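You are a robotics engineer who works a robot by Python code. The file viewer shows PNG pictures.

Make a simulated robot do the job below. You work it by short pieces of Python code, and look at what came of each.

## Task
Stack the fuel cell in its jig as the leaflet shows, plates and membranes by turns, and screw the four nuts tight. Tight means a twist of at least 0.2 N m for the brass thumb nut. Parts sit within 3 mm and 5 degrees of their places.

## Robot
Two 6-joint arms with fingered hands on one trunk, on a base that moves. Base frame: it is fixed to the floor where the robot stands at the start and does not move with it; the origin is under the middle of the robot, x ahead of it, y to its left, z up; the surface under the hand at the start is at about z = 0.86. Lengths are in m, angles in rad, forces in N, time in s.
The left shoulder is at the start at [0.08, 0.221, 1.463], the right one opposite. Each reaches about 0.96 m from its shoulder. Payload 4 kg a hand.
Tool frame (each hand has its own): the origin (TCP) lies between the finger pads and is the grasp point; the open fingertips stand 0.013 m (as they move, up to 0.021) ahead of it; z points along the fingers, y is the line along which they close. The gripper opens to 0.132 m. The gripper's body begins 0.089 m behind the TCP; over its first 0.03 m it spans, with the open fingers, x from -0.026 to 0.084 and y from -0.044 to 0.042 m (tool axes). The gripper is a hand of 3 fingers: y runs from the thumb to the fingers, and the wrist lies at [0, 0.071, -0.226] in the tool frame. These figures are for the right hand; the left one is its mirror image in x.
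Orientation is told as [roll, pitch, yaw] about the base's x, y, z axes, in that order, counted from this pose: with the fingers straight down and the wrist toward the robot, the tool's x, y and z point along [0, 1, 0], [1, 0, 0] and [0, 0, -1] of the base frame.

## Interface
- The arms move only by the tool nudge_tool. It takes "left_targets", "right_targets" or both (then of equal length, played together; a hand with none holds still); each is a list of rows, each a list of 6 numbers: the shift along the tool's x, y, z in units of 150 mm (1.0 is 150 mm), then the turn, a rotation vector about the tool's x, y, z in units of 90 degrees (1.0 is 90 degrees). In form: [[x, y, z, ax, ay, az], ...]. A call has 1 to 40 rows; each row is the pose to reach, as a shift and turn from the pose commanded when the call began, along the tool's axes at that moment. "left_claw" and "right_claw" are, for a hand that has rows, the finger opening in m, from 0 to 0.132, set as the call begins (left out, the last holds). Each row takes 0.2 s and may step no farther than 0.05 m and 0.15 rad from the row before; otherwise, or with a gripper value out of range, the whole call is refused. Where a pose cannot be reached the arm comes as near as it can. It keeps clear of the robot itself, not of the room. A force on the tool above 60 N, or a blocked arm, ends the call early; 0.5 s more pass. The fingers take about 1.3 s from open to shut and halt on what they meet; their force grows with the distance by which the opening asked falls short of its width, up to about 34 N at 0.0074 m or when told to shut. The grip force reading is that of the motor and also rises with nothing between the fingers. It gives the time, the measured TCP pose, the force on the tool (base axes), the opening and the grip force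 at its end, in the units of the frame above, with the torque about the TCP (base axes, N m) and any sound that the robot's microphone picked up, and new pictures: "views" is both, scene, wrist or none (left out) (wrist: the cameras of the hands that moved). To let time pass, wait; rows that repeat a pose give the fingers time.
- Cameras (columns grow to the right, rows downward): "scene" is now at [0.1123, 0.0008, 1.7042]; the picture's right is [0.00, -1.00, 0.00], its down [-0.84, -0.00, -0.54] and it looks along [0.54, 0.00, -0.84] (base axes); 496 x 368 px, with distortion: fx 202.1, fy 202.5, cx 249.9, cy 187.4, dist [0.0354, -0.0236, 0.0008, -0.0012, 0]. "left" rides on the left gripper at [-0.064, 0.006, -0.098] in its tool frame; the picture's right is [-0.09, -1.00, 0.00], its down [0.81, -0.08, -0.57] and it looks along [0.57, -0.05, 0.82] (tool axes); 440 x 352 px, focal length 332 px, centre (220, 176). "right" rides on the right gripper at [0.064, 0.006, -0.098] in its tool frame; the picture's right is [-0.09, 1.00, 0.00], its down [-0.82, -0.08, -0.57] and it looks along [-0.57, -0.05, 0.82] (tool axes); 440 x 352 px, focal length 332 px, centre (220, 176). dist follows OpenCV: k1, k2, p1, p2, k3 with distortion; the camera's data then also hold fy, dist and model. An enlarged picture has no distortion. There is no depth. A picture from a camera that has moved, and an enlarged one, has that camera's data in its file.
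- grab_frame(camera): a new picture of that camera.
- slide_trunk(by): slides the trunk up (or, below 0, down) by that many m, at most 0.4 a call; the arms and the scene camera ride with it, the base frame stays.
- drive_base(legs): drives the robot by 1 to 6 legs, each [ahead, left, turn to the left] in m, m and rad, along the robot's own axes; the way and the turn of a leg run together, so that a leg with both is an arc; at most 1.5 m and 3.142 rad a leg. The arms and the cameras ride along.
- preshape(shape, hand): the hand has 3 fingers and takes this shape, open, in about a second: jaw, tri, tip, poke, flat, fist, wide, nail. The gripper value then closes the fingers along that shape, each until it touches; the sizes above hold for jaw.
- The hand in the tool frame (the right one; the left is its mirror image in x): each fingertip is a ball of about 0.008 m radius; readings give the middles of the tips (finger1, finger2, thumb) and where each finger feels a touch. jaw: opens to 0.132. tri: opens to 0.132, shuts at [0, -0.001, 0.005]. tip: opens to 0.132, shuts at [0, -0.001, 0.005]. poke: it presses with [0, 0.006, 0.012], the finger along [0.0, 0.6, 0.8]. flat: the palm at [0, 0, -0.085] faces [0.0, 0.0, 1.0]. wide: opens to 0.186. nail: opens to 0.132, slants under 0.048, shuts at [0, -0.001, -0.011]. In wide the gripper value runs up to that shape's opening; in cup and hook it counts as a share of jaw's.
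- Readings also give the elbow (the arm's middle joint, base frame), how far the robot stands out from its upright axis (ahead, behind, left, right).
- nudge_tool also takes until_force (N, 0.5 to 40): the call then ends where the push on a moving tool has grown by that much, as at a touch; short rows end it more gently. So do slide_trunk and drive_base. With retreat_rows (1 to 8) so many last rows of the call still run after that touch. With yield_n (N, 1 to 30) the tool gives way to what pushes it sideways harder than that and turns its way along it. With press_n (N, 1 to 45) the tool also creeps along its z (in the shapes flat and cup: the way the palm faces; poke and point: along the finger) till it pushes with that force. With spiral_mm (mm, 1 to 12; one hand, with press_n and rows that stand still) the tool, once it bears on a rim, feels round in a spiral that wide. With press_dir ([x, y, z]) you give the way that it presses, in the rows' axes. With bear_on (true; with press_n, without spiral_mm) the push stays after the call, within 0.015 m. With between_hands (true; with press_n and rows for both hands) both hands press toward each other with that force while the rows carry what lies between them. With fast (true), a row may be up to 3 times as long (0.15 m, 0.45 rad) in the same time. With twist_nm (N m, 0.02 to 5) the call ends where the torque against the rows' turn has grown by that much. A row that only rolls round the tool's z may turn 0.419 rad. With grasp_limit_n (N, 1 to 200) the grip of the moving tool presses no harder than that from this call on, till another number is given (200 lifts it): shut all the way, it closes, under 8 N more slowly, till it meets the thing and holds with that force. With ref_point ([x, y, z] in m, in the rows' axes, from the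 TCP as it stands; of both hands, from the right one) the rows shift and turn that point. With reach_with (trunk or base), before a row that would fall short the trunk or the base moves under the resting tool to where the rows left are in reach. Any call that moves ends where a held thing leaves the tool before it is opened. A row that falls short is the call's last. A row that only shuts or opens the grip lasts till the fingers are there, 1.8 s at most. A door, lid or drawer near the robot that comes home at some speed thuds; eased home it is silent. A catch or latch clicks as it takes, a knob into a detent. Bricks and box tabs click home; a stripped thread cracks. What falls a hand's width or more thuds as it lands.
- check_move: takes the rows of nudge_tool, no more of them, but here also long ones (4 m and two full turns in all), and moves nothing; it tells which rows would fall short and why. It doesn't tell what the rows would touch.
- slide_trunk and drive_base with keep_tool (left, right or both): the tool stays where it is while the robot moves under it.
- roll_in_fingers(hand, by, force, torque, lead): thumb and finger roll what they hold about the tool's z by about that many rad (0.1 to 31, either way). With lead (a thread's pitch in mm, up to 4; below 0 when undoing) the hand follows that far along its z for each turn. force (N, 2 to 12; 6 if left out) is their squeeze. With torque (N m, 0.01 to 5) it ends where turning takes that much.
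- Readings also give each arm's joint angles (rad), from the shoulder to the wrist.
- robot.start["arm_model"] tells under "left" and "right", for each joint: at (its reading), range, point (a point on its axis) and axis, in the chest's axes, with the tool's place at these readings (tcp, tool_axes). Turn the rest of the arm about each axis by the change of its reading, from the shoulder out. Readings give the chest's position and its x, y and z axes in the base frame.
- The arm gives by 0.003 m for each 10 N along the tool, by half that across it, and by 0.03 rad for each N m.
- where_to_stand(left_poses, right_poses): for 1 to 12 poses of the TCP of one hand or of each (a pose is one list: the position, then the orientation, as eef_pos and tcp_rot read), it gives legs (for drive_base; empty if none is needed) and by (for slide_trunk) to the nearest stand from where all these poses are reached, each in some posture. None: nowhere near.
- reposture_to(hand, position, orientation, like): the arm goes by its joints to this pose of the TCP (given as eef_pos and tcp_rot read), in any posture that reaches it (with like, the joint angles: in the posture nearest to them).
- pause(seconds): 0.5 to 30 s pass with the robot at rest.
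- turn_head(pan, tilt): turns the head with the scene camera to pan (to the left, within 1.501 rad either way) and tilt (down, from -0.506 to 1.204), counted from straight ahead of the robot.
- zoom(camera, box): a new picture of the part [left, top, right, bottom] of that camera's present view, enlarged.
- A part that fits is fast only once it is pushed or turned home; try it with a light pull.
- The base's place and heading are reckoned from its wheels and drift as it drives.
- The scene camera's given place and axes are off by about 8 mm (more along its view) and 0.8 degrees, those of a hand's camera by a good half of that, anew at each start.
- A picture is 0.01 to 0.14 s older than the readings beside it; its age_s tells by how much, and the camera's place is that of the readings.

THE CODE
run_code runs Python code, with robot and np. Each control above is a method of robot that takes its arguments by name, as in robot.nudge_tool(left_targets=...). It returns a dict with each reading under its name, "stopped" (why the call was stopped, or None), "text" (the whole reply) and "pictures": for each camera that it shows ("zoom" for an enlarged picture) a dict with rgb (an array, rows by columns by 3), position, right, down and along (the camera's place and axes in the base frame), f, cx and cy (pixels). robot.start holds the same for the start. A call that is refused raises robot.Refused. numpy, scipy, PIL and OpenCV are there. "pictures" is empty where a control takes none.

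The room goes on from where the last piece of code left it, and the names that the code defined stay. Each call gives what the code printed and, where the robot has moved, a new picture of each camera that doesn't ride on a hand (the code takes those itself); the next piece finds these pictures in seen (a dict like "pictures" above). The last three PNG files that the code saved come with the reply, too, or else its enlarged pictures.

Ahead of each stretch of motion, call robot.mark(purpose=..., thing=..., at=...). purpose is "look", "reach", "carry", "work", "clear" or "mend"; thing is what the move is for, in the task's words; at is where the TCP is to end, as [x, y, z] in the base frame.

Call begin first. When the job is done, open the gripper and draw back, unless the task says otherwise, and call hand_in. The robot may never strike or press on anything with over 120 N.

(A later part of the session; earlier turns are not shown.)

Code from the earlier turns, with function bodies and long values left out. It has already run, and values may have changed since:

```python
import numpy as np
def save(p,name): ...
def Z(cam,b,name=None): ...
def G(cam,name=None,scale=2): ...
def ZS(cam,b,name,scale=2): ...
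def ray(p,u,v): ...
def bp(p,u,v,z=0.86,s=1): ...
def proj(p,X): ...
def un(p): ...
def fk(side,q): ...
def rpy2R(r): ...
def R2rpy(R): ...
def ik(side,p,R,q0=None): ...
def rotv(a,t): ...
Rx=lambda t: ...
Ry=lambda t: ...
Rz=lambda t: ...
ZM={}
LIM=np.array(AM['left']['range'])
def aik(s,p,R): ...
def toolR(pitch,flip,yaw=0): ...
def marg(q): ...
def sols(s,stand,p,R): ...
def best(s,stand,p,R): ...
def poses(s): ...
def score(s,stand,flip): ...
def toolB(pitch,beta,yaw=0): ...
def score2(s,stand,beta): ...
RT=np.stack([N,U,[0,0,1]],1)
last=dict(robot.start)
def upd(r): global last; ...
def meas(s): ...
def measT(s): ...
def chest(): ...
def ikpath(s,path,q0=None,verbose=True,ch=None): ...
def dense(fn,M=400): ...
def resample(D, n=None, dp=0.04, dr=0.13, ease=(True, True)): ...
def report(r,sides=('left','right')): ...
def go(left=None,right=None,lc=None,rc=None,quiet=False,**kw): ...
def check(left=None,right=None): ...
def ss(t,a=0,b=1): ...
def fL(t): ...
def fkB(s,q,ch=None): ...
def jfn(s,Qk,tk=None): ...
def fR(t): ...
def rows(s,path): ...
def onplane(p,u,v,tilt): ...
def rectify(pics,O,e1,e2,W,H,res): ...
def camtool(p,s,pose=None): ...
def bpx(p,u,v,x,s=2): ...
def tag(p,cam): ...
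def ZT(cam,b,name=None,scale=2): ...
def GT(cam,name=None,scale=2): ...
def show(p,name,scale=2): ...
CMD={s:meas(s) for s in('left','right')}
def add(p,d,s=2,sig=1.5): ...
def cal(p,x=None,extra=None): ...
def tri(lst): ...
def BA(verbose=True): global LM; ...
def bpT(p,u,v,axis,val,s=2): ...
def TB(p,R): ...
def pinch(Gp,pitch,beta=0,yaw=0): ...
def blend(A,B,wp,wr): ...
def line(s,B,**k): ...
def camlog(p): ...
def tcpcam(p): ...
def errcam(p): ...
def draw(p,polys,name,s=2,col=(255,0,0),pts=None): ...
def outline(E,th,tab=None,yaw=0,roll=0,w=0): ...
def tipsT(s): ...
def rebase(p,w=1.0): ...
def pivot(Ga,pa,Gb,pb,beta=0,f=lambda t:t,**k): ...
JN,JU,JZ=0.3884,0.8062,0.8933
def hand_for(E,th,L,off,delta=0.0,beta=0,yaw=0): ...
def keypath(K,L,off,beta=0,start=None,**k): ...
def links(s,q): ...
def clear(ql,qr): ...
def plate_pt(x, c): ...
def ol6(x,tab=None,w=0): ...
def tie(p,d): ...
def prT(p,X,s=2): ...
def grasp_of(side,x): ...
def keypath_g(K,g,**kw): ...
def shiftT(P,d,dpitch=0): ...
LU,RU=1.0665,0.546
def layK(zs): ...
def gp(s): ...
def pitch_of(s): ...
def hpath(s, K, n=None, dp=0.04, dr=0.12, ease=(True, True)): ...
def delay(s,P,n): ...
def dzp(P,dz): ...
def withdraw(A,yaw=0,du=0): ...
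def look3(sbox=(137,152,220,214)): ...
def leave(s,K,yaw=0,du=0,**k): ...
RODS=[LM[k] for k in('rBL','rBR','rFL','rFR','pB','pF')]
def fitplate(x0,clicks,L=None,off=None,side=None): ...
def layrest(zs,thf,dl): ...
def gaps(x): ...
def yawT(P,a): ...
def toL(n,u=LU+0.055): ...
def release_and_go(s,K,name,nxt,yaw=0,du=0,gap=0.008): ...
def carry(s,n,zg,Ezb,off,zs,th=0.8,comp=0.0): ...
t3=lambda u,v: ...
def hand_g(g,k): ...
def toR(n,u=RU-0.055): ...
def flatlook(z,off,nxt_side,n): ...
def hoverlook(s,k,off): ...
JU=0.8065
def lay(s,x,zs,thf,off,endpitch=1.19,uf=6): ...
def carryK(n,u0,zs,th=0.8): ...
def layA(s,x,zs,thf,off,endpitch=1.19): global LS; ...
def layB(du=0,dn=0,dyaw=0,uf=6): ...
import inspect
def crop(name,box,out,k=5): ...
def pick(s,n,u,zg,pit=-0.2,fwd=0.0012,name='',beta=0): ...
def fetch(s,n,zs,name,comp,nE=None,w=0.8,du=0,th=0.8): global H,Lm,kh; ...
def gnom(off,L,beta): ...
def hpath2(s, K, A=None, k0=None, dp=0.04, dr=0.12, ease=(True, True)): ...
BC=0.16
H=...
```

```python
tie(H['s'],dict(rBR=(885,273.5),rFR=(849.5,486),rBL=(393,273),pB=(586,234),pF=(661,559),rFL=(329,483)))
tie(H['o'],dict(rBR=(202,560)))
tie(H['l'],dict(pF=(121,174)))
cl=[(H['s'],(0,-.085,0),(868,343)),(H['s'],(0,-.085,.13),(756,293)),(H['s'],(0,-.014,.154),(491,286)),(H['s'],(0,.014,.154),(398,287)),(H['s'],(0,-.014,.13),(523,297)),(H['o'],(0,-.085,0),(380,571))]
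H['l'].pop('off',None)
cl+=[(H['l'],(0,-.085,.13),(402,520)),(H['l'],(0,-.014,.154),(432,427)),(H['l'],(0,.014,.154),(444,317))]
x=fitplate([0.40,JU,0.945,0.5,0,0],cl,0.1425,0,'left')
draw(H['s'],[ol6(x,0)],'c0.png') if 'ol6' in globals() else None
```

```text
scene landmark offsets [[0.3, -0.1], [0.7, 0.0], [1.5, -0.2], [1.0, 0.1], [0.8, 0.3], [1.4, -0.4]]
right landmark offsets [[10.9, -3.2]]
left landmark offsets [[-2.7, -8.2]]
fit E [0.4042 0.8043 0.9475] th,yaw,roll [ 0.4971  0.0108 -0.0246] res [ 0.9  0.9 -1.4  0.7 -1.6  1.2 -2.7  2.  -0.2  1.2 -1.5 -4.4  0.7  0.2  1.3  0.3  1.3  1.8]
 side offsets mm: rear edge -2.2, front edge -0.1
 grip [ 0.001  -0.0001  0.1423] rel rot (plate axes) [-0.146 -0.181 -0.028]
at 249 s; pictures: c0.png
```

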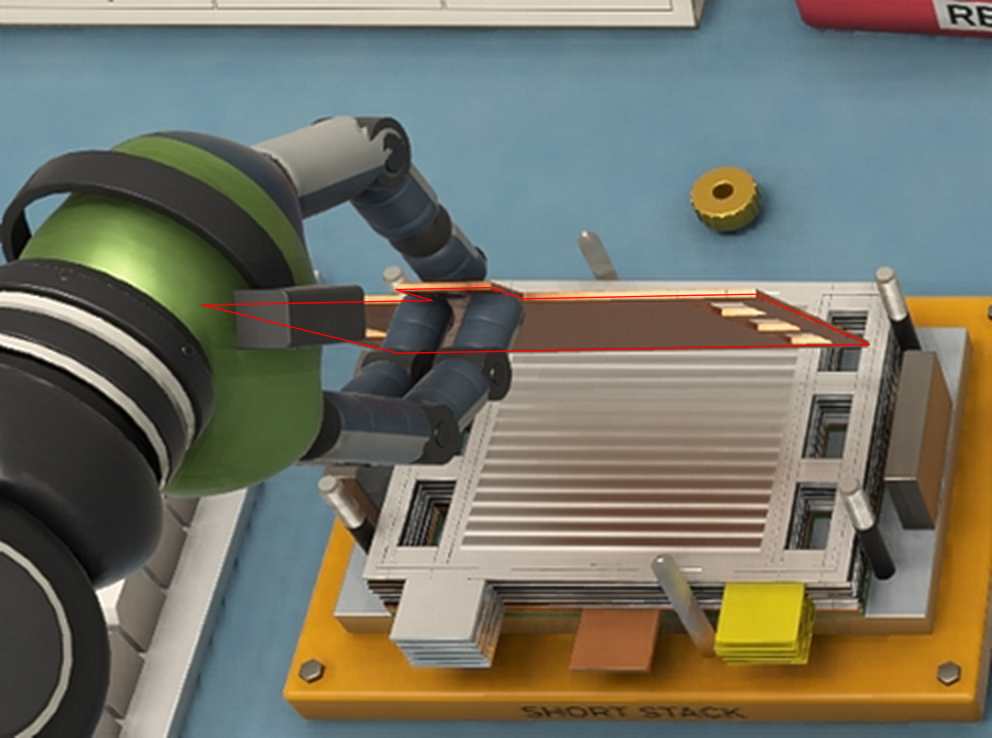

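```python
g=grasp_of('left',x);zs=0.9217;thf=1.48;dl=thf+(-pitch_of('left')-x[3])-1.19;print(pitch_of('left'),dl)
Ka=[[*x[:4],0,x[4],x[5]],[0.417,JU,0.932,0.51,0],[0.438,JU,0.9255,0.54,0],[0.4505,JU,0.9225,0.57,0],[0.4517,JU,0.9212,0.63,0.01],[0.4517,JU,0.9214,0.85,0.10],[0.4519,JU,0.9216,1.10,0.22]]
Kb=[Ka[-1],[0.4527,JU,zs,thf,dl]]
Pa=keypath_g(Ka,g,dp=0.014,dr=0.055);Pb=keypath_g(Kb,g,dp=0.012,dr=0.05)
ikpath('left',Pa+Pb);r=check(left=Pa+Pb+withdraw(Pb[-1],-0.12,0.008)[2:])
if 'short' not in r['text']:
    r=go(left=Pa);LS=dict(s='left',g=g,Kb=Kb,off=0,zs=zs,thf=thf)
    H=look3((128,152,211,214));ol=[outline(Ka[-1][:3],Ka[-1][3],0)]
    draw(H['s'],ol,'z0.png',pts=RODS);crop('z0.png',(740,230,930,490),'c0.png',4);crop('z0.png',(290,230,490,490),'c1.png',4)
    print(last['left_moment'],last['left_fingertips'])
```

```text
-0.6807743802723739 0.47372191420741094
left rows 19 min margins [1.35 0.79 9.   0.27 0.68 1.06 0.27] max step [0.02 0.05 0.   0.05 0.19 0.07 0.2 ] end [ 0.52 -0.35  0.    1.78  2.18 -0.81  0.99]
every row is in reach
left fingertips at the last pose, as now bent (base frame): [[0.818, 0.308, 0.932], [0.797, 0.297, 0.932], [0.808, 0.299, 0.945]]
left T [0.32   0.8085 0.9879] err mm [-1.4  1.5 -0.9] rot [ 0.001 -0.005  0.003] gap 0.0021 grip 33.6 F [-0.2  0.3 -3. ] q [ 0.5  -0.35  0.    2.01  1.78 -0.65  1.49]
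clock: 251.8 | left_touch: [[-0.0123, 0.0023, 0.0034], [0.0117, 0.0009, 0.004], [0.0006, -0.0015, 0.0022]] | left joints allow a turn about the tool's z of: [5.411, -0.524]
left cam-derived err mm [-1.1  1.8 -1.1] [-0.0004 -0.0051  0.0043]
right cam-derived err mm [-1.3  0.2 -0.7] [ 0.0038 -0.0012  0.002 ]
[-0.02, 0.01, -0.02] [[-0.0119, 0.0059, 0.0044], [0.0121, 0.0064, 0.0044], [0.0002, -0.0071, 0.0018]]
at 252 s; pictures: scene, z0.png, c0.png, c1.png
```

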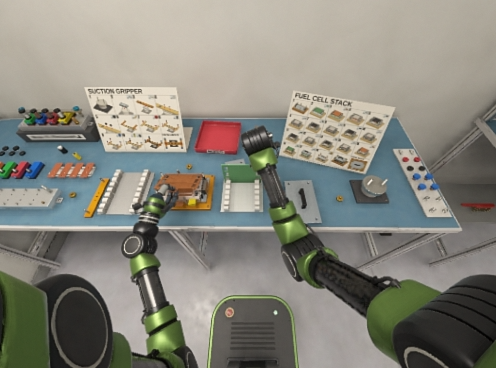

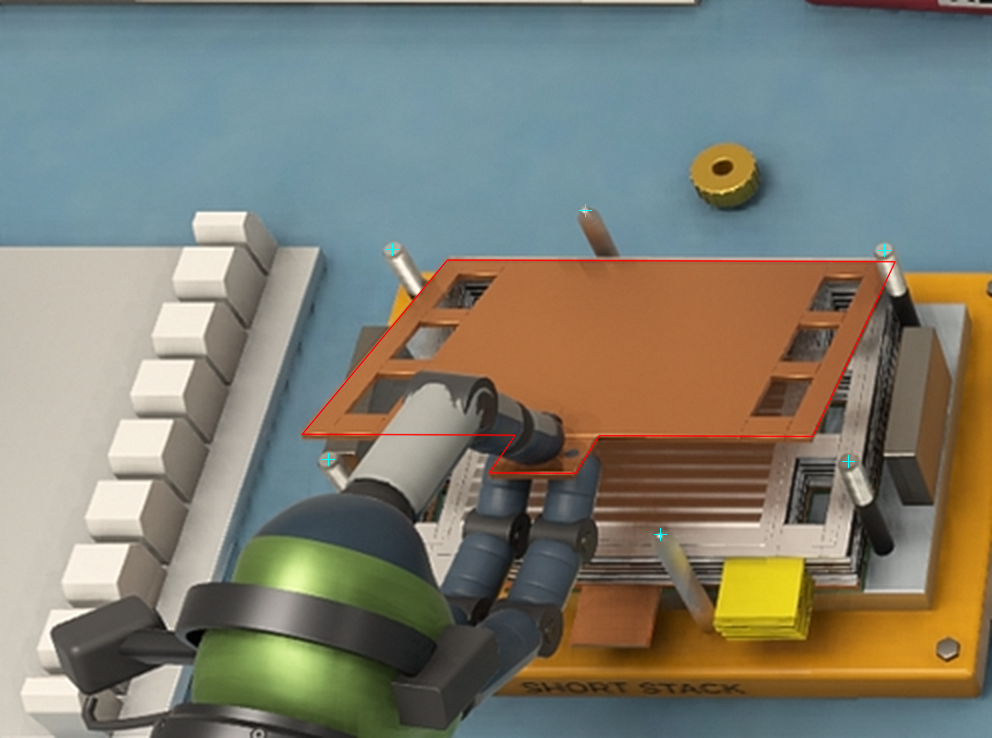

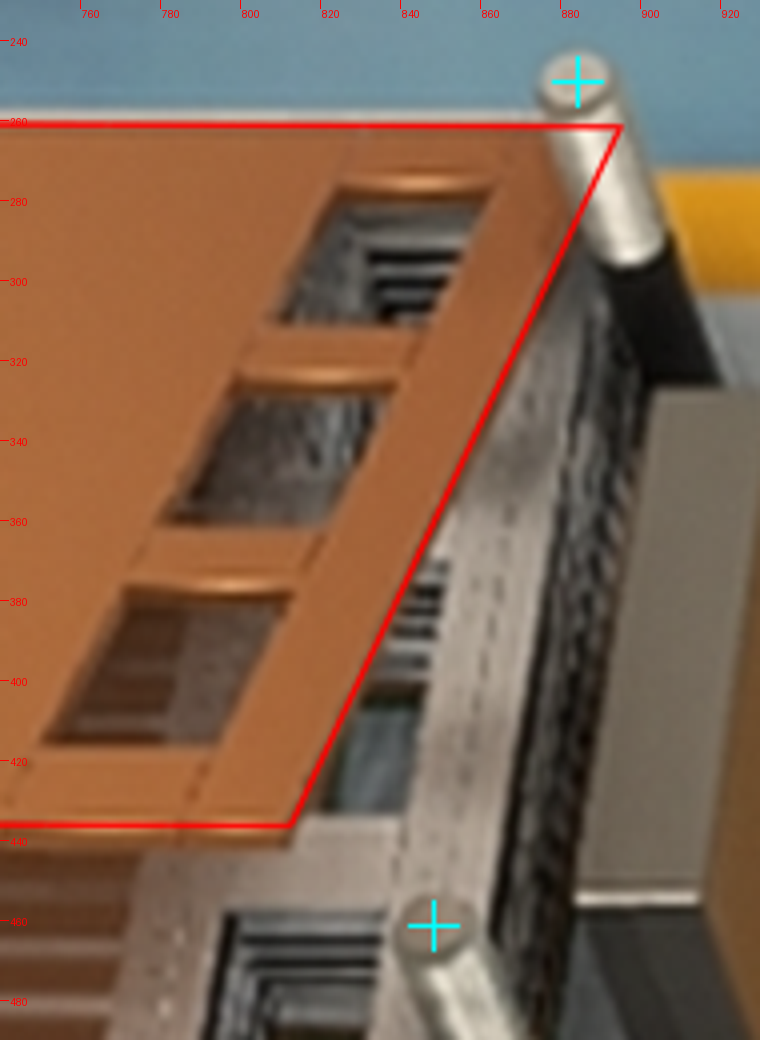

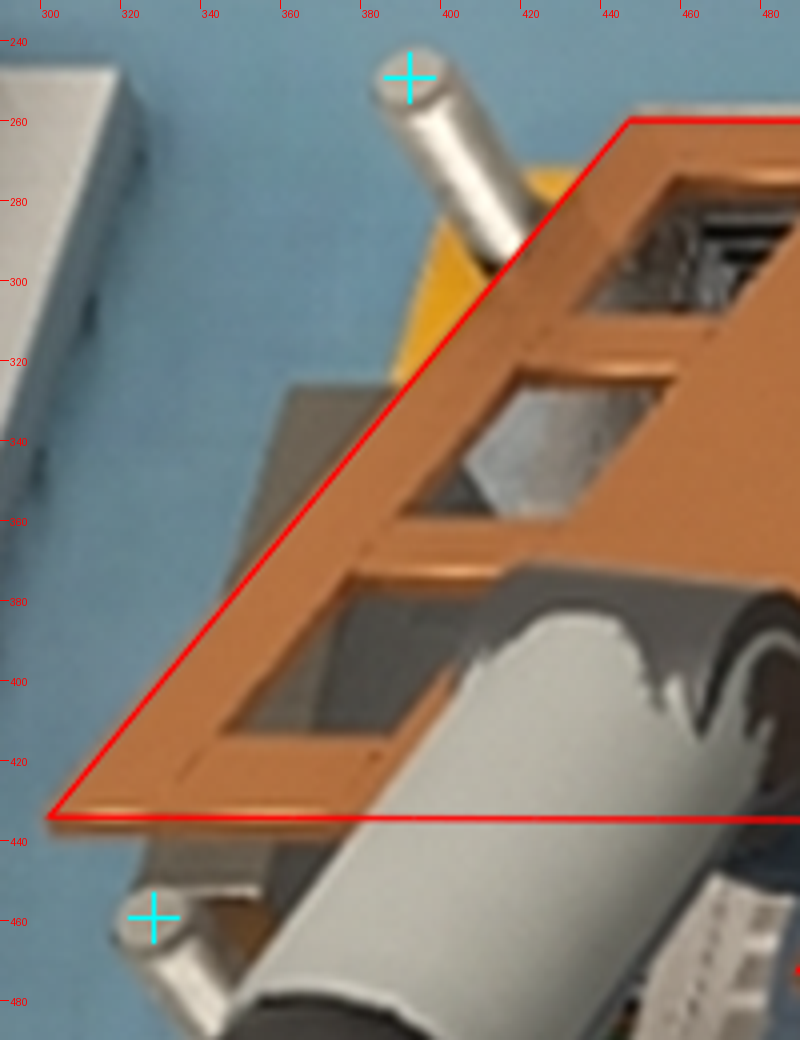

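```python
H=layB(0.0,0.0008)
```

```text
left T [0.3073 0.8088 0.9364] err mm [-0.3  1.8 -0.4] rot [0.005 0.    0.   ] gap 0.0022 grip 33.4 F [ 2.3 -1.5 -1. ] q [ 0.54 -0.36  0.    1.78  2.16 -0.83  1.01]
clock: 254.6 | left_touch: [[-0.0117, 0.0022, 0.0034], [0.0117, 0.0006, 0.003], [-0.0005, -0.0008, 0.0039]] | left joints allow a turn about the tool's z of: [5.061, -0.349]
[[-0.0123, 0.008, 0.0049], [0.0121, 0.0064, 0.0044], [0.0005, -0.0058, 0.0018]] [-0.11, -0.01, 0.04]
left cam-derived err mm [ 1.1  2.2 -1.2] [ 0.005  -0.      0.0004]
right cam-derived err mm [-1.3  0.2 -0.7] [ 0.0038 -0.0012  0.002 ]
at 255 s; pictures: scene, z0.png, z1.png
```

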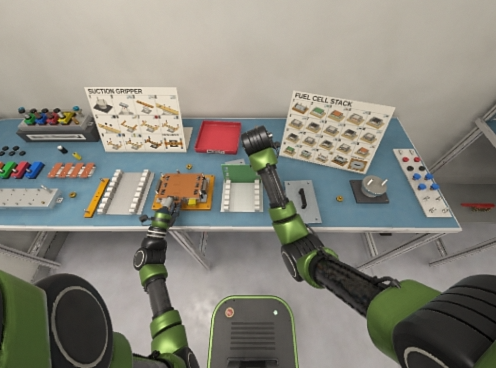

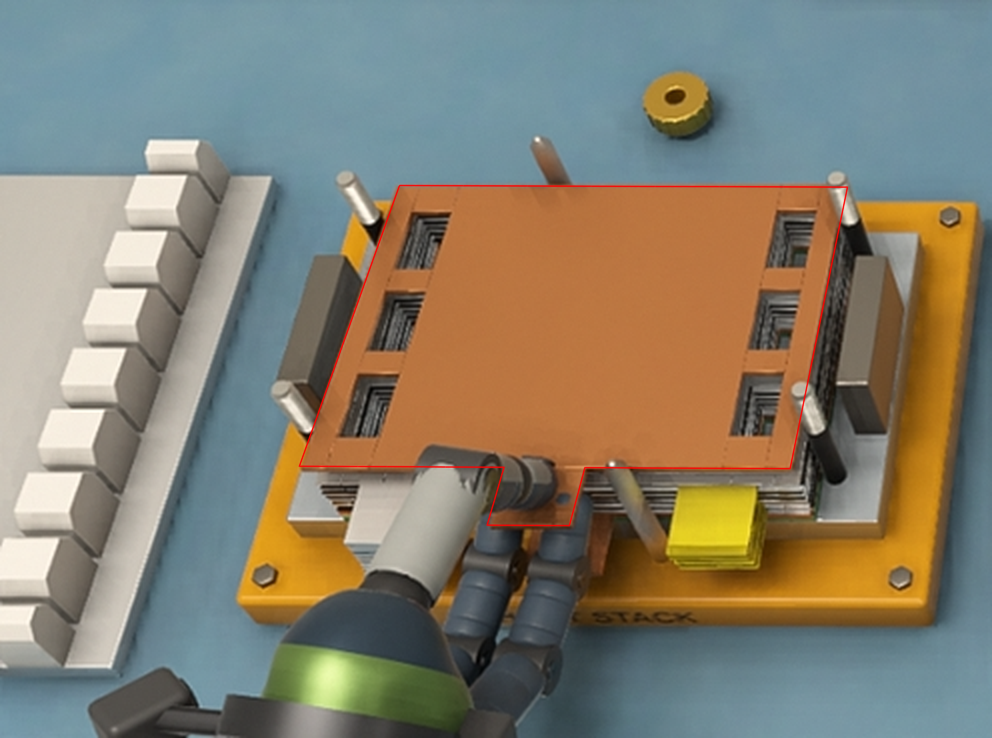

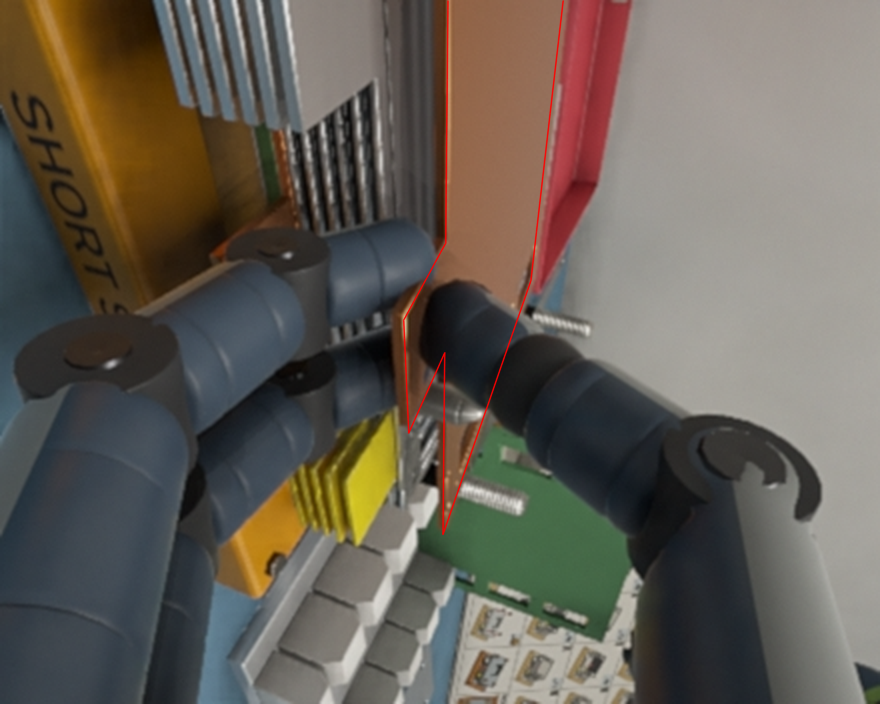

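```python
print(LIM)
print(last['stands out'],last['trunk travel left (down, up)'],last['chest position'],last['robot x, y, heading'])
print((links('left',last['left_joint angles'])))
```

```text
[[-1.8675  1.8675]
 [-1.1519  2.1642]
 [ 0.      0.    ]
 [ 0.0349  2.5656]
 [-2.8623  2.8623]
 [-2.0071  2.0071]
 [-3.002   3.002 ]]
[0.701, 0.29, 0.412, 0.315] [-0.661, 0.179] [0.257, 0.4758, 1.4082] [0.2523, 0.4753, -0.88]
[array([-0.1342,  0.7203,  1.4084]), array([-0.2157,  0.6708,  1.0438]), array([0.0699, 0.8424, 0.9577]), array([0.1744, 0.8259, 0.9914]), array([0.2204, 0.8198, 0.9728])]
at 255 s; pictures: none, as the robot has not moved
```

```python
Zn4=ZT('scene',[40,165,123,227]);show(Zn4,'z0.png')
Zt=ZT('scene',[272,168,355,230]);show(Zt,'z1.png')
Zn2=ZT('scene',[220,110,303,172]);show(Zn2,'z2.png')
```

```text
at 255 s; pictures: z0.png, z1.png, z2.png
```

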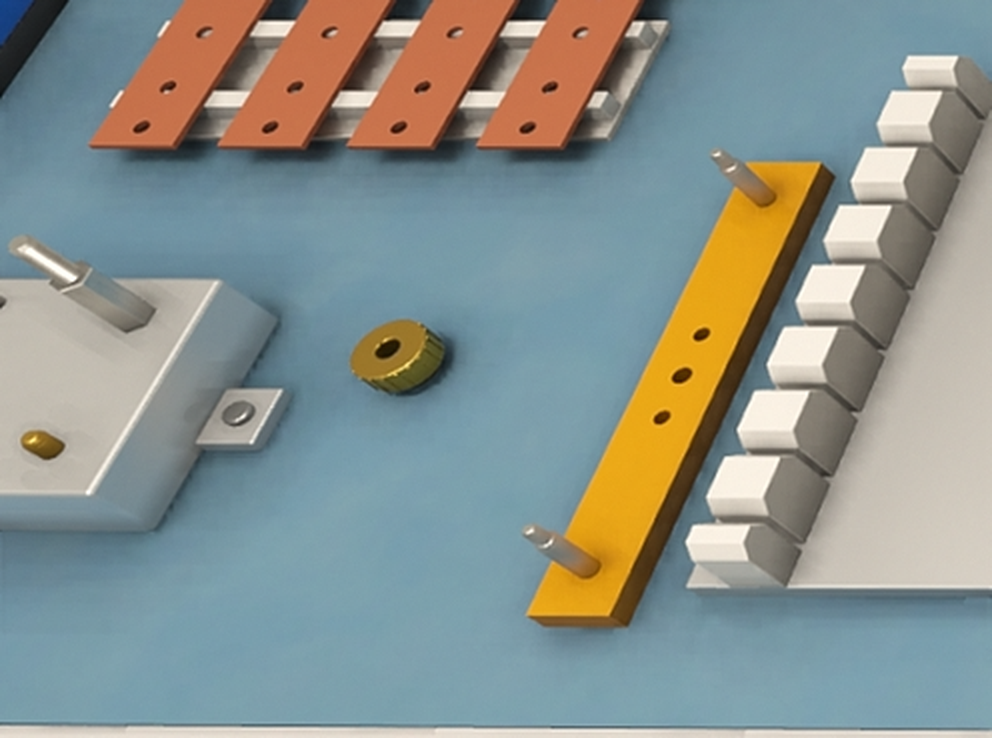

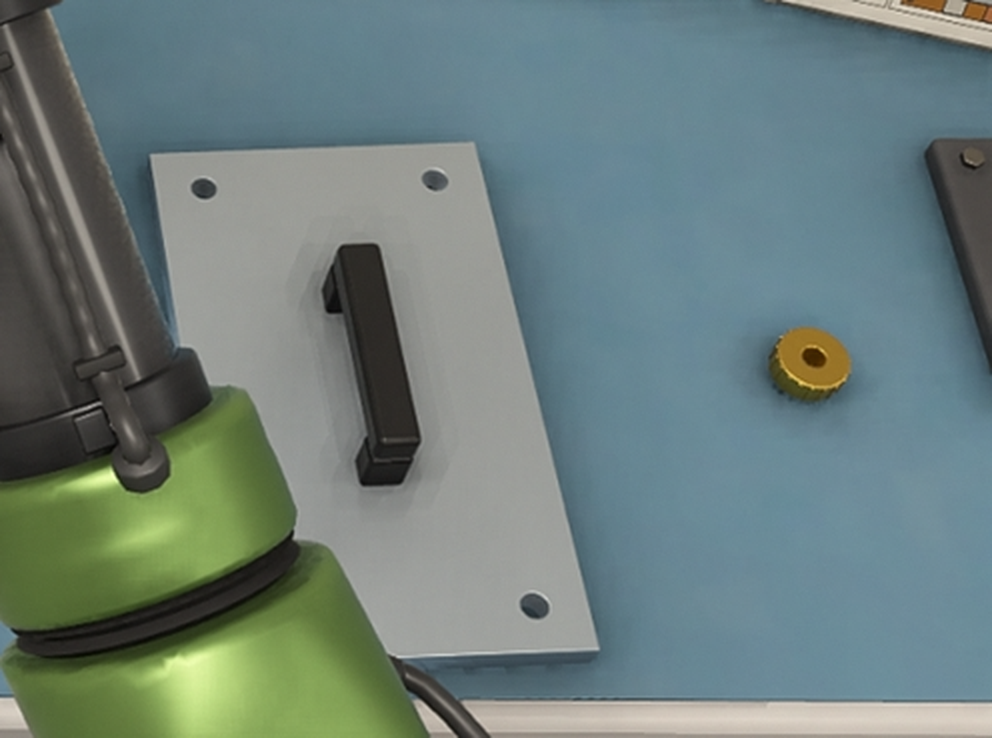

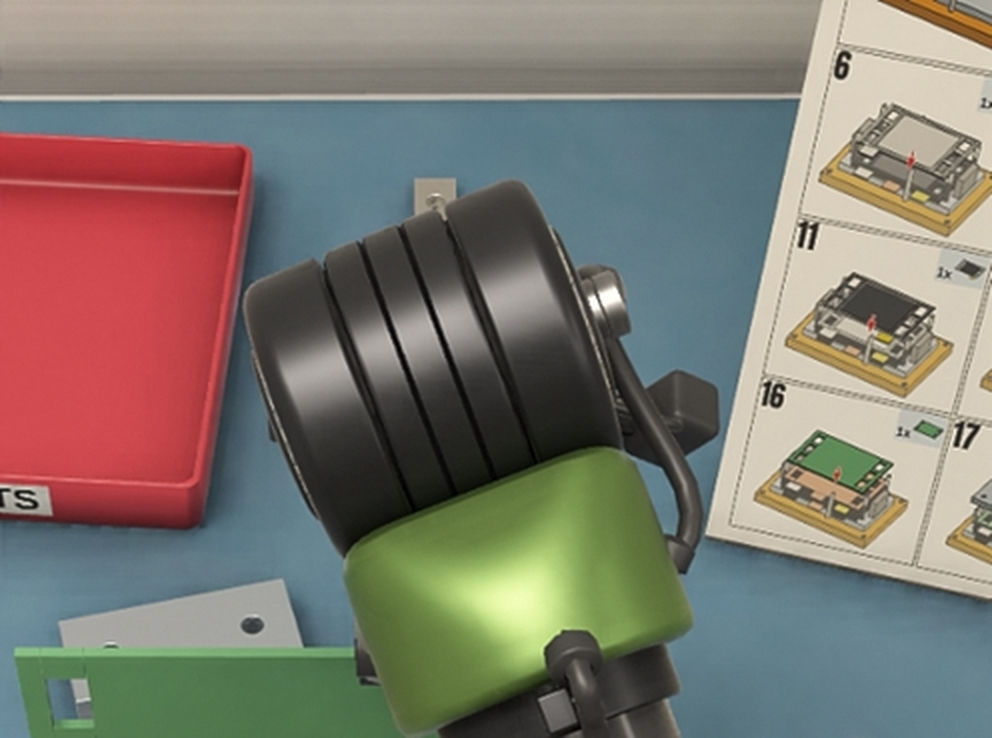

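```python
N4=bpT(Zn4,388,348,2,0.8725);N3=bpT(Zt,814,356,2,0.8725);print(N4,N3)
print('nut dia',np.linalg.norm(bpT(Zt,777,357,2,0.8725)-bpT(Zt,851,357,2,0.8725)),'hole',np.linalg.norm(bpT(Zt,803,356,2,0.8725)-bpT(Zt,826,356,2,0.8725)))
for zz in (0.868,0.870,0.872):
    hs=[bpT(Zt,*uv,2,zz) for uv in [(203.5,187),(435,180),(535,605)]];print(zz,np.round(hs,4).tolist(),np.linalg.norm(hs[0]-hs[1]),np.linalg.norm(hs[2]-hs[1]))
print([bpT(Zt,*uv,2,0.870).round(4).tolist() for uv in [(150,155),(474,142),(598,650)]],bpT(Zt,598,658,2,0.86))
print('hole dia',np.linalg.norm(bpT(Zt,520,605,2,0.87)-bpT(Zt,550,605,2,0.87)))
for zz in (0.895,0.90,0.905): print('handle',zz,[bpT(Zt,*uv,2,zz).round(4).tolist() for uv in [(340,245),(379,244),(420,443),(374,445)]])
print('foot',[bpT(Zt,*uv,2,0.870).round(4).tolist() for uv in [(361,486),(404,485),(327,313)]])
print('obst nut4',[bpT(Zn4,*uv,2,z_).round(3).tolist() for uv,z_ in [((277,320),0.86),((220,281),0.885),((291,391),0.863),((20,245),0.93),((533,530),0.895),((716,152),0.895)]])
def reach(s,G,yaw,pit=0,dz=0,dn=0,du=0,beta=0):
    cp,cR=chest();cp=cp+RT@np.array([dn,du,dz]);p,R=pinch(G,pit,beta,yaw);o,D=aik(s,cR.T@(p-cp),cR.T@R)
    o=[(q+np.pi)%(2*np.pi)-np.pi for q in o];o=[q for q in o if q[5]<0]
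    return (o[0] if o else None),D
z=ZM['left'];e=z['P'][3]-z['P'][1];f=z['P'][5]-z['P'][3];print('max D',np.hypot(e[0],e[2])+np.hypot(f[0],f[2]))
for nm,s,G in [('n4','left',[*N4[:2],0.868]),('n1','left',[0.5358,0.814,0.868]),('n2','right',[0.623,0.416,0.868]),('n2','left',[0.623,0.416,0.868]),('n3','right',[*N3[:2],0.868]),('BL','left',[0.4338,0.8963,0.947]),('FL','left',[0.3438,0.896,0.947]),('BR','right',[0.4336,0.7165,0.947]),('FR','right',[0.3433,0.7164,0.947]),('BR','left',[0.4336,0.7165,0.947]),('FR','left',[0.3433,0.7164,0.947])]:
    sh=np.array([-0.134,0.720 if s=='left' else 0.279]);az=np.arctan2(G[1]-sh[1],G[0]-sh[0])
    for dy in((-0.4,) if s=='right' else (0.4,)):
        pass
    out=[]
    for dz in(0,-0.1,-0.2):
        y=az+(-0.5 if s=='left' else 0.5);q,D=reach(s,G,y,0,dz);out.append((round(D,3),None if q is None else q.round(2).tolist()))
    print(nm,s,'az %.2f'%az,out)
```

```text
[0.3728 1.3062 0.8725] [0.3597 0.114  0.8725]
nut dia 0.02732567459627585 hole 0.008495262668460632
0.868 [[0.4371, 0.3319, 0.868], [0.4409, 0.2412, 0.868], [0.2611, 0.2324, 0.868]] 0.09077542063573887 0.18001079572277529
0.87 [[0.4358, 0.3323, 0.87], [0.4395, 0.2419, 0.87], [0.2602, 0.2331, 0.87]] 0.09054425551445897 0.17955238729972944
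0.872 [[0.4344, 0.3328, 0.872], [0.4382, 0.2425, 0.872], [0.2593, 0.2337, 0.872]] 0.09031309039317896 0.17909397887668346
[[0.4508, 0.3519, 0.87], [0.4577, 0.2239, 0.87], [0.2435, 0.2141, 0.87]] [0.2447 0.211  0.86  ]
hole dia 0.010468394350866158
handle 0.895 [[0.3933, 0.2896, 0.895], [0.3938, 0.2751, 0.895], [0.3106, 0.2717, 0.895], [0.3097, 0.288, 0.895]]
handle 0.9 [[0.3901, 0.291, 0.9], [0.3906, 0.2766, 0.9], [0.3079, 0.2732, 0.9], [0.307, 0.2894, 0.9]]
handle 0.905 [[0.3869, 0.2924, 0.905], [0.3874, 0.2781, 0.905], [0.3053, 0.2747, 0.905], [0.3044, 0.2908, 0.905]]
foot [[0.3062, 0.2878, 0.87], [0.3067, 0.2723, 0.87], [0.3788, 0.2912, 0.87]]
obst nut4 [[0.393, 1.368, 0.86], [0.394, 1.371, 0.885], [0.359, 1.344, 0.863], [0.381, 1.401, 0.93], [0.286, 1.196, 0.895], [0.448, 1.198, 0.895]]
max D 0.7209818050255518
n4 left az 0.86 [(np.float64(0.778), None), (np.float64(0.744), None), (np.float64(0.722), None)]
n1 left az 0.14 [(np.float64(0.689), [0.19, 0.71, 0.0, 0.81, 0.43, -0.95, 2.44]), (np.float64(0.65), [0.19, 0.71, 0.0, 1.11, 0.37, -1.22, 2.57]), (np.float64(0.625), [0.19, 0.79, 0.0, 1.26, 0.35, -1.43, 2.65])]
n2 right az 0.18 [(np.float64(0.771), None), (np.float64(0.736), None), (np.float64(0.714), [-0.13, 1.18, 0.0, 0.49, 0.39, -1.07, 2.51])]
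n2 left az -0.38 [(np.float64(0.816), None), (np.float64(0.783), None), (np.float64(0.762), None)]
n3 right az -0.32 [(np.float64(0.553), [0.4, 0.21, 0.0, 1.61, 0.38, -1.22, 2.55]), (np.float64(0.503), [0.4, 0.28, 0.0, 1.81, 0.36, -1.48, 2.65]), (np.float64(0.47), [0.4, 0.42, 0.0, 1.93, 0.37, -1.73, 2.74])]
BL left az 0.30 [(np.float64(0.581), [0.36, 0.46, 0.0, 1.48, 0.36, -1.33, 2.6]), (np.float64(0.549), [0.36, 0.56, 0.0, 1.62, 0.35, -1.56, 2.69]), (np.float64(0.534), [0.36, 0.71, 0.0, 1.69, 0.36, -1.76, 2.76])]
FL left az 0.35 [(np.float64(0.504), [0.42, 0.24, 0.0, 1.81, 0.36, -1.44, 2.63]), (np.float64(0.467), [0.42, 0.37, 0.0, 1.95, 0.36, -1.69, 2.73]), (np.float64(0.449), [0.42, 0.56, 0.0, 2.01, 0.38, -1.92, 2.82])]
BR right az 0.66 [(np.float64(0.693), [-0.6, 0.86, 0.0, 0.77, 0.4, -1.04, 2.49]), (np.float64(0.667), [-0.6, 0.9, 0.0, 0.99, 0.36, -1.28, 2.6]), (np.float64(0.654), [-0.6, 1.01, 0.0, 1.08, 0.35, -1.47, 2.67])]
FR right az 0.74 [(np.float64(0.629), [-0.68, 0.6, 0.0, 1.24, 0.37, -1.24, 2.57]), (np.float64(0.599), [-0.68, 0.69, 0.0, 1.39, 0.35, -1.46, 2.66]), (np.float64(0.585), [-0.68, 0.82, 0.0, 1.46, 0.35, -1.65, 2.73])]
BR left az -0.01 [(np.float64(0.557), [0.06, 0.39, 0.0, 1.59, 0.36, -1.37, 2.61]), (np.float64(0.523), [0.06, 0.5, 0.0, 1.73, 0.35, -1.6, 2.7]), (np.float64(0.507), [0.06, 0.66, 0.0, 1.79, 0.37, -1.82, 2.78])]
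FR left az -0.01 [(np.float64(0.476), [0.07, 0.16, 0.0, 1.91, 0.36, -1.46, 2.64]), (np.float64(0.437), [0.07, 0.3, 0.0, 2.05, 0.37, -1.73, 2.74]), (np.float64(0.418), [0.07, 0.5, 0.0, 2.12, 0.4, -1.98, 2.84])]
at 255 s; pictures: none, as the robot has not moved
```

```python
Zb=ZT('scene',[140,200,366,368]);show(Zb,'z0.png')
for zz in (0.25,0.3,0.35): 
    S=GT('scene');print(zz,[bpT(S,2*u,2*v,2,zz).round(3).tolist() for u,v in [(252,296),(214,312),(291,312),(208,366),(298,366)]])
print(robot.start['stands out'])
```

```text
Traceback (most recent call last):
  File "code120", line 3, in <module>
    S=GT('scene');print(zz,[bpT(S,2*u,2*v,2,zz).round(3).tolist() for u,v in [(252,296),(214,312),(291,312),(208,366),(298,366)]])
  File "code20", line 12, in GT
    def GT(cam,name=None,scale=2): return tag(G(cam,name,scale),cam)
                                              ~^^^^^^^^^^^^^^^^
TypeError: 'list' object is not callable
at 255 s; pictures: z0.png
```

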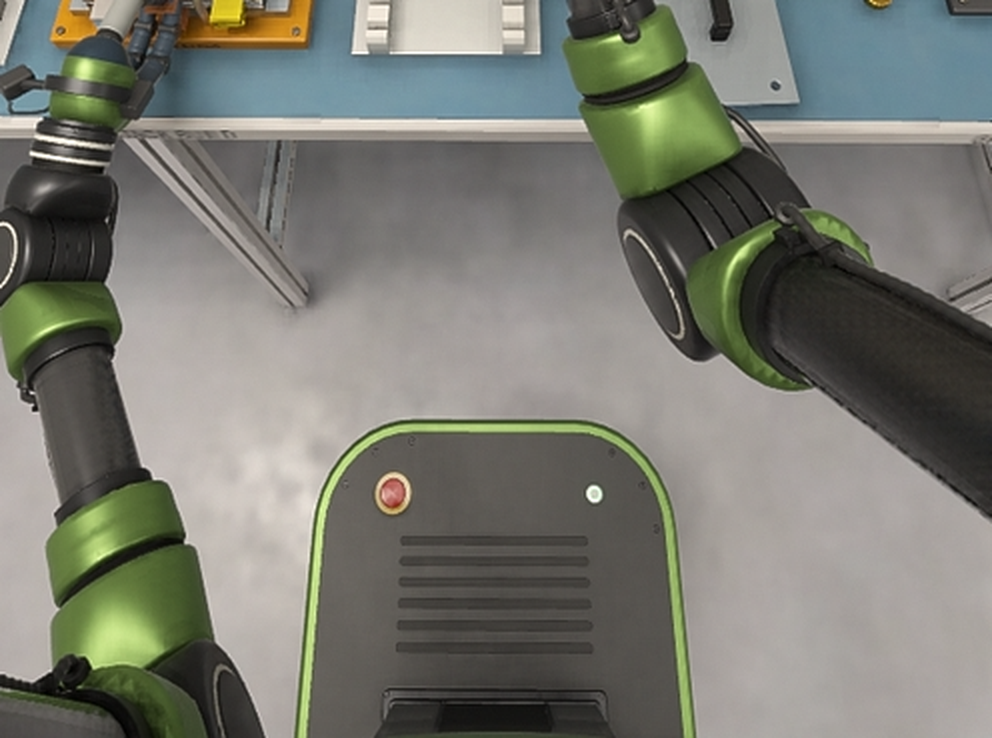

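```python
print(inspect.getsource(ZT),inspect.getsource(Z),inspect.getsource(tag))
def G(cam,name=None,scale=2):
    r_=robot.grab_frame(camera=cam);p=r_['pictures'][cam]
    if name: show(p,name,scale)
    return p
for zz in (0.25,0.3,0.35): 
    print(zz,[bpT(Zb,u,v,2,zz).round(3).tolist() for u,v in [(495,421),(310,520),(676,520),(296,730),(693,730)]])
print('leg foot',bpT(Zb,300,305,2,0.0),robot.start['stands out'])
```

```text
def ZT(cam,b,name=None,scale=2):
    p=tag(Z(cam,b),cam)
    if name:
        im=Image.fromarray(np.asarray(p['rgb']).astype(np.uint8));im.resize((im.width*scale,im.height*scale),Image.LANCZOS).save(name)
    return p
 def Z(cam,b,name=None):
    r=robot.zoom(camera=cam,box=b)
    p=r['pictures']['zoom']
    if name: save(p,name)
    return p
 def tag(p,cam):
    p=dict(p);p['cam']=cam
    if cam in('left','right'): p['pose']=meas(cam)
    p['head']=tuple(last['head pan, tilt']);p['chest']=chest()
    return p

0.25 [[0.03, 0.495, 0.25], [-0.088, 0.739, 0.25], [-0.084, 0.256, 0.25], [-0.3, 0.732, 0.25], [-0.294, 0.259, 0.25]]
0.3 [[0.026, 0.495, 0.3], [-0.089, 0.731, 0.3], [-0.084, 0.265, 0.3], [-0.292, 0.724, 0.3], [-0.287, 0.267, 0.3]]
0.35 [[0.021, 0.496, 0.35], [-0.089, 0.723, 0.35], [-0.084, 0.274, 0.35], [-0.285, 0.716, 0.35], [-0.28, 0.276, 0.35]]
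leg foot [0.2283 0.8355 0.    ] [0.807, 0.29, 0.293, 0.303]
at 255 s; pictures: none, as the robot has not moved
```

```python
W=withdraw(CMD['left'],-0.12,0.008)
sv=CMD['left'];CMD['left']=W[-1];k0=[*gp('left'),-1.19,BC,-0.12];CMD['left']=sv
Pgo=W+hpath2('left',[[0.262,0.88,0.968,-1.08,0.14,-0.1],[0.25,1.0,1.02,-0.7,0.08,0.05],[0.24,1.18,1.03,-0.25,0.02,0.35],[0.243,1.276,0.99,0,0,0.5]],A=W[-1],k0=k0)
Q=ikpath('left',Pgo);r=check(left=Pgo)
print([np.round(links('left',Q[-1])[i],3) for i in(1,2)])
if 'short' not in r['text']:
    robot.mark(purpose='clear',thing='copper plate',at=list(Pgo[4][0]))
    go(left=[CMD['left']],lc=0.009)
    robot.mark(purpose='reach',thing='brass thumb nut',at=list(Pgo[-1][0]))
    go(left=Pgo)
    H=look3((132,158,215,220))
    draw(H['s'],[outline([JN+0.065,JU,0.9228],np.pi/2,0)],'z0.png')
    draw(H['r'],[outline([0.4428,RU,0.868],0,None)],'z1.png');show(H['l'],'z2.png')
```

```text
left rows 20 min margins [0.85 0.8  9.   0.46 0.7  0.64 0.38] max step [0.09 0.11 0.   0.19 0.18 0.08 0.19] end [ 1.02  0.71  0.    1.18  0.35 -1.27  2.62]
every row is in reach
left fingertips at the last pose, as now bent (base frame): [[1.141, 0.633, 0.991], [1.133, 0.61, 0.991], [1.149, 0.617, 0.993]]
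[array([0.007, 0.953, 1.148]), array([0.181, 1.241, 1.219])]
left T [0.3071 0.8088 0.9367] err mm [-0.5  1.9 -0.1] rot [ 0.004  0.002 -0.001] gap 0.0071 grip 0.0 F [ 0.5 -0.4 -3. ] q [ 0.54 -0.36  0.    1.78  2.16 -0.83  1.01]
clock: 255.8 | left_mean force: [0.57, -1.14, -1.83] | left_touch: [[-0.0113, 0.0053, 0.0023], [0.0113, 0.0036, 0.0028], -] | right_mean force: [-0.02, 0.12, -0.09] | left joints allow a turn about the tool's z of: [5.061, -0.349]
left T [0.2403 1.2778 0.9948] err mm [-2.3  2.   0.3] rot [ 0.005  0.003 -0.002] gap 0.0091 grip 0.2 F [-1.2 -0.1  0.1] q [ 1.03  0.7   0.    1.22  0.35 -1.3   2.62]
clock: 260.2 | left joints allow a turn about the tool's z of: [1.396, -0.349]
left cam-derived err mm [-1.2  1.4  0.3] [ 0.0041  0.0021 -0.0011]
right cam-derived err mm [-1.2  0.2 -0.6] [ 0.0035 -0.0014  0.0022]
at 260 s; pictures: scene, z0.png, z1.png, z2.png
```

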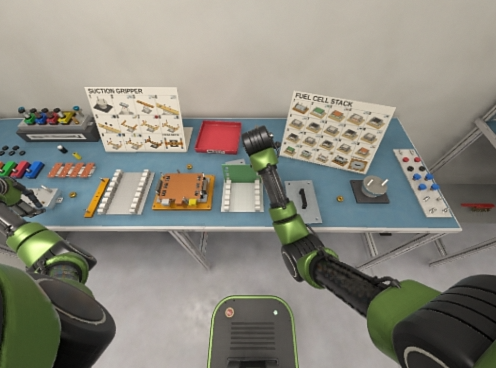

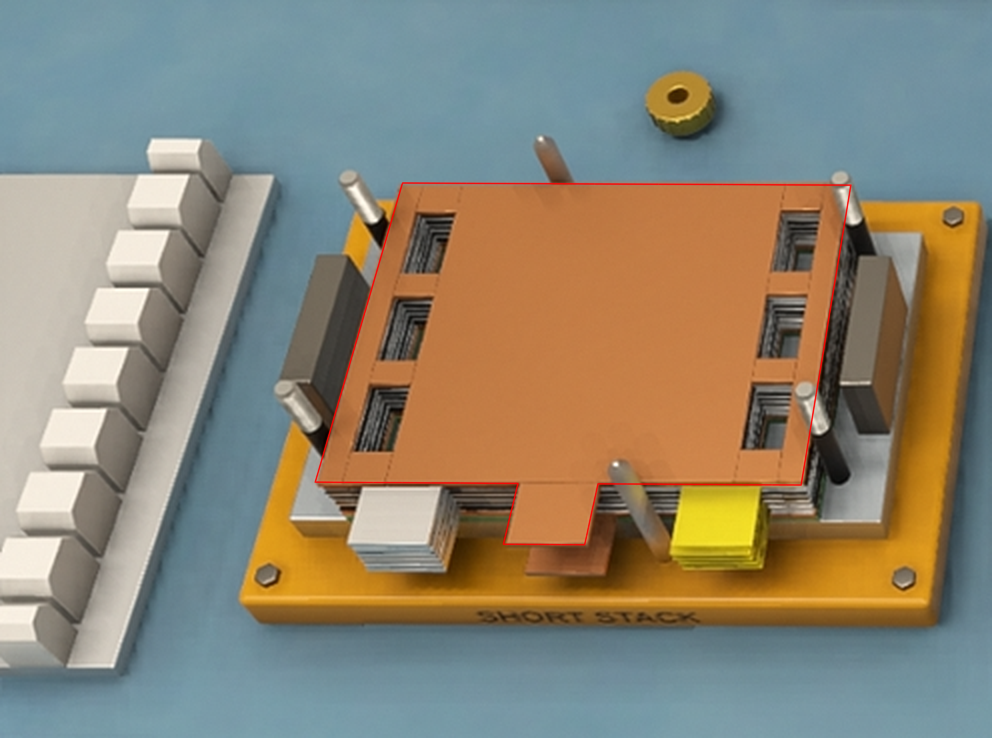

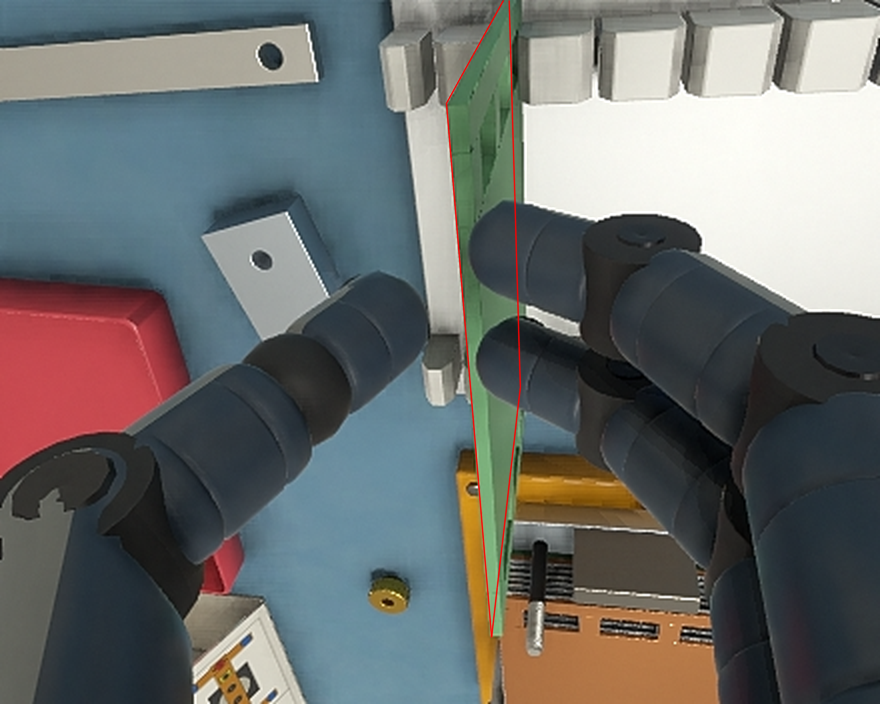

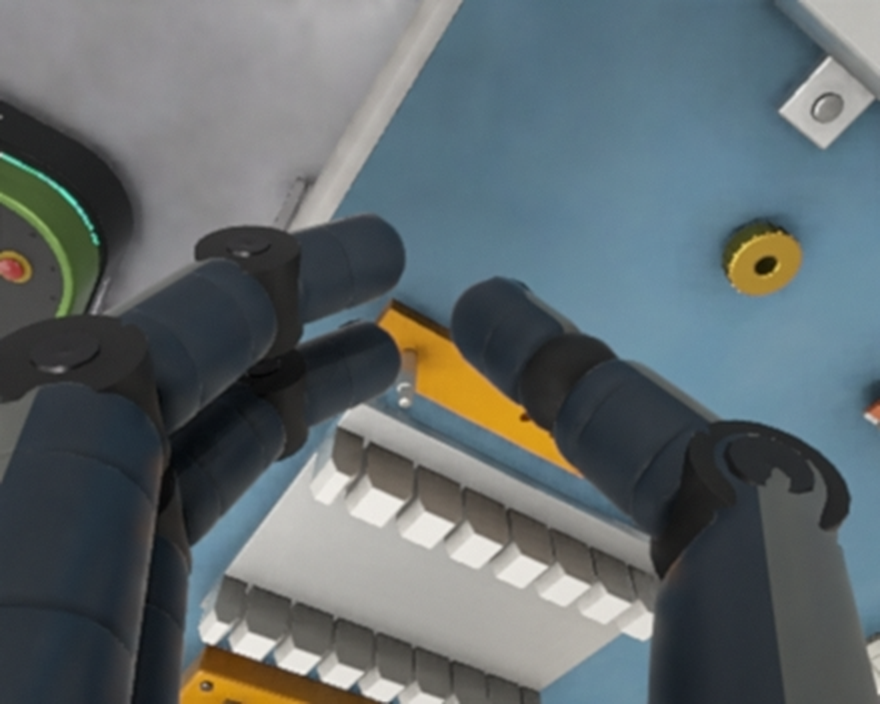

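```python
for uv in [(447,104),(467,105),(492,635),(503,635)]: print(bpT(H['r'],*uv,2,0.998))
print('nut4',bpT(H['l'],765,265,2,0.8725),'nut1',bpT(H['r'],389,601,2,0.8725))
# finger geometry in the tool frame
pp,R_=tcpcam(H['r']);q_=cal(H['r']);cpos=R_.T@(q_['position']-pp);Rc_=R_.T@np.stack([q_['right'],q_['down'],q_['along']],1)
def tray(u,v,xv):
    d=Rc_@np.array([(u/2-q_['cx'])/q_['f'],(v/2-q_['cy'])/q_['f'],1]);return cpos+d*(xv-cpos[0])/d[0]
print('tip centre',tray(515,250,0.012),last['right_fingertips'])
for xv in(0.0205,0.0215): print('knuckle',tray(640,236,xv),tray(583,240,xv),tray(702,240,xv),'2nd',tray(858,352,xv),tray(758,360,xv))
Hs=H['s'];print('stack top', [ (zz,bpT(Hs,506,545,2,zz).round(4).tolist()) for zz in(0.922,0.923,0.924)])
zz_=ZT('right',[235,255,375,352]);draw(zz_,[outline([JN+0.065,JU,0.9228],np.pi/2,0)],'z0.png',pts=RODS)
```

```text
[0.4426 0.4612 0.998 ]
[0.439  0.4616 0.998 ]
[0.4425 0.6301 0.998 ]
[0.4389 0.6295 0.998 ]
nut4 [0.374  1.3066 0.8725] nut1 [0.5327 0.8131 0.8725]
tip centre [0.012  0.0109 0.0042] [[0.012, 0.0122, 0.0052], [-0.0122, 0.0119, 0.005], [0.0001, -0.0132, 0.004]]
knuckle [ 0.0205  0.0268 -0.0114] [ 0.0205  0.0191 -0.0112] [ 0.0205  0.0343 -0.0141] 2nd [ 0.0205  0.0411 -0.0408] [ 0.0205  0.0313 -0.0409]
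knuckle [ 0.0215  0.0262 -0.0134] [ 0.0215  0.0187 -0.0131] [ 0.0215  0.0335 -0.016 ] 2nd [ 0.0215  0.0402 -0.0421] [ 0.0215  0.0306 -0.0421]
stack top [(0.922, [0.2993, 0.8197, 0.922]), (0.923, [0.2988, 0.8192, 0.923]), (0.924, [0.2983, 0.8188, 0.924])]
at 260 s; pictures: z0.png
```

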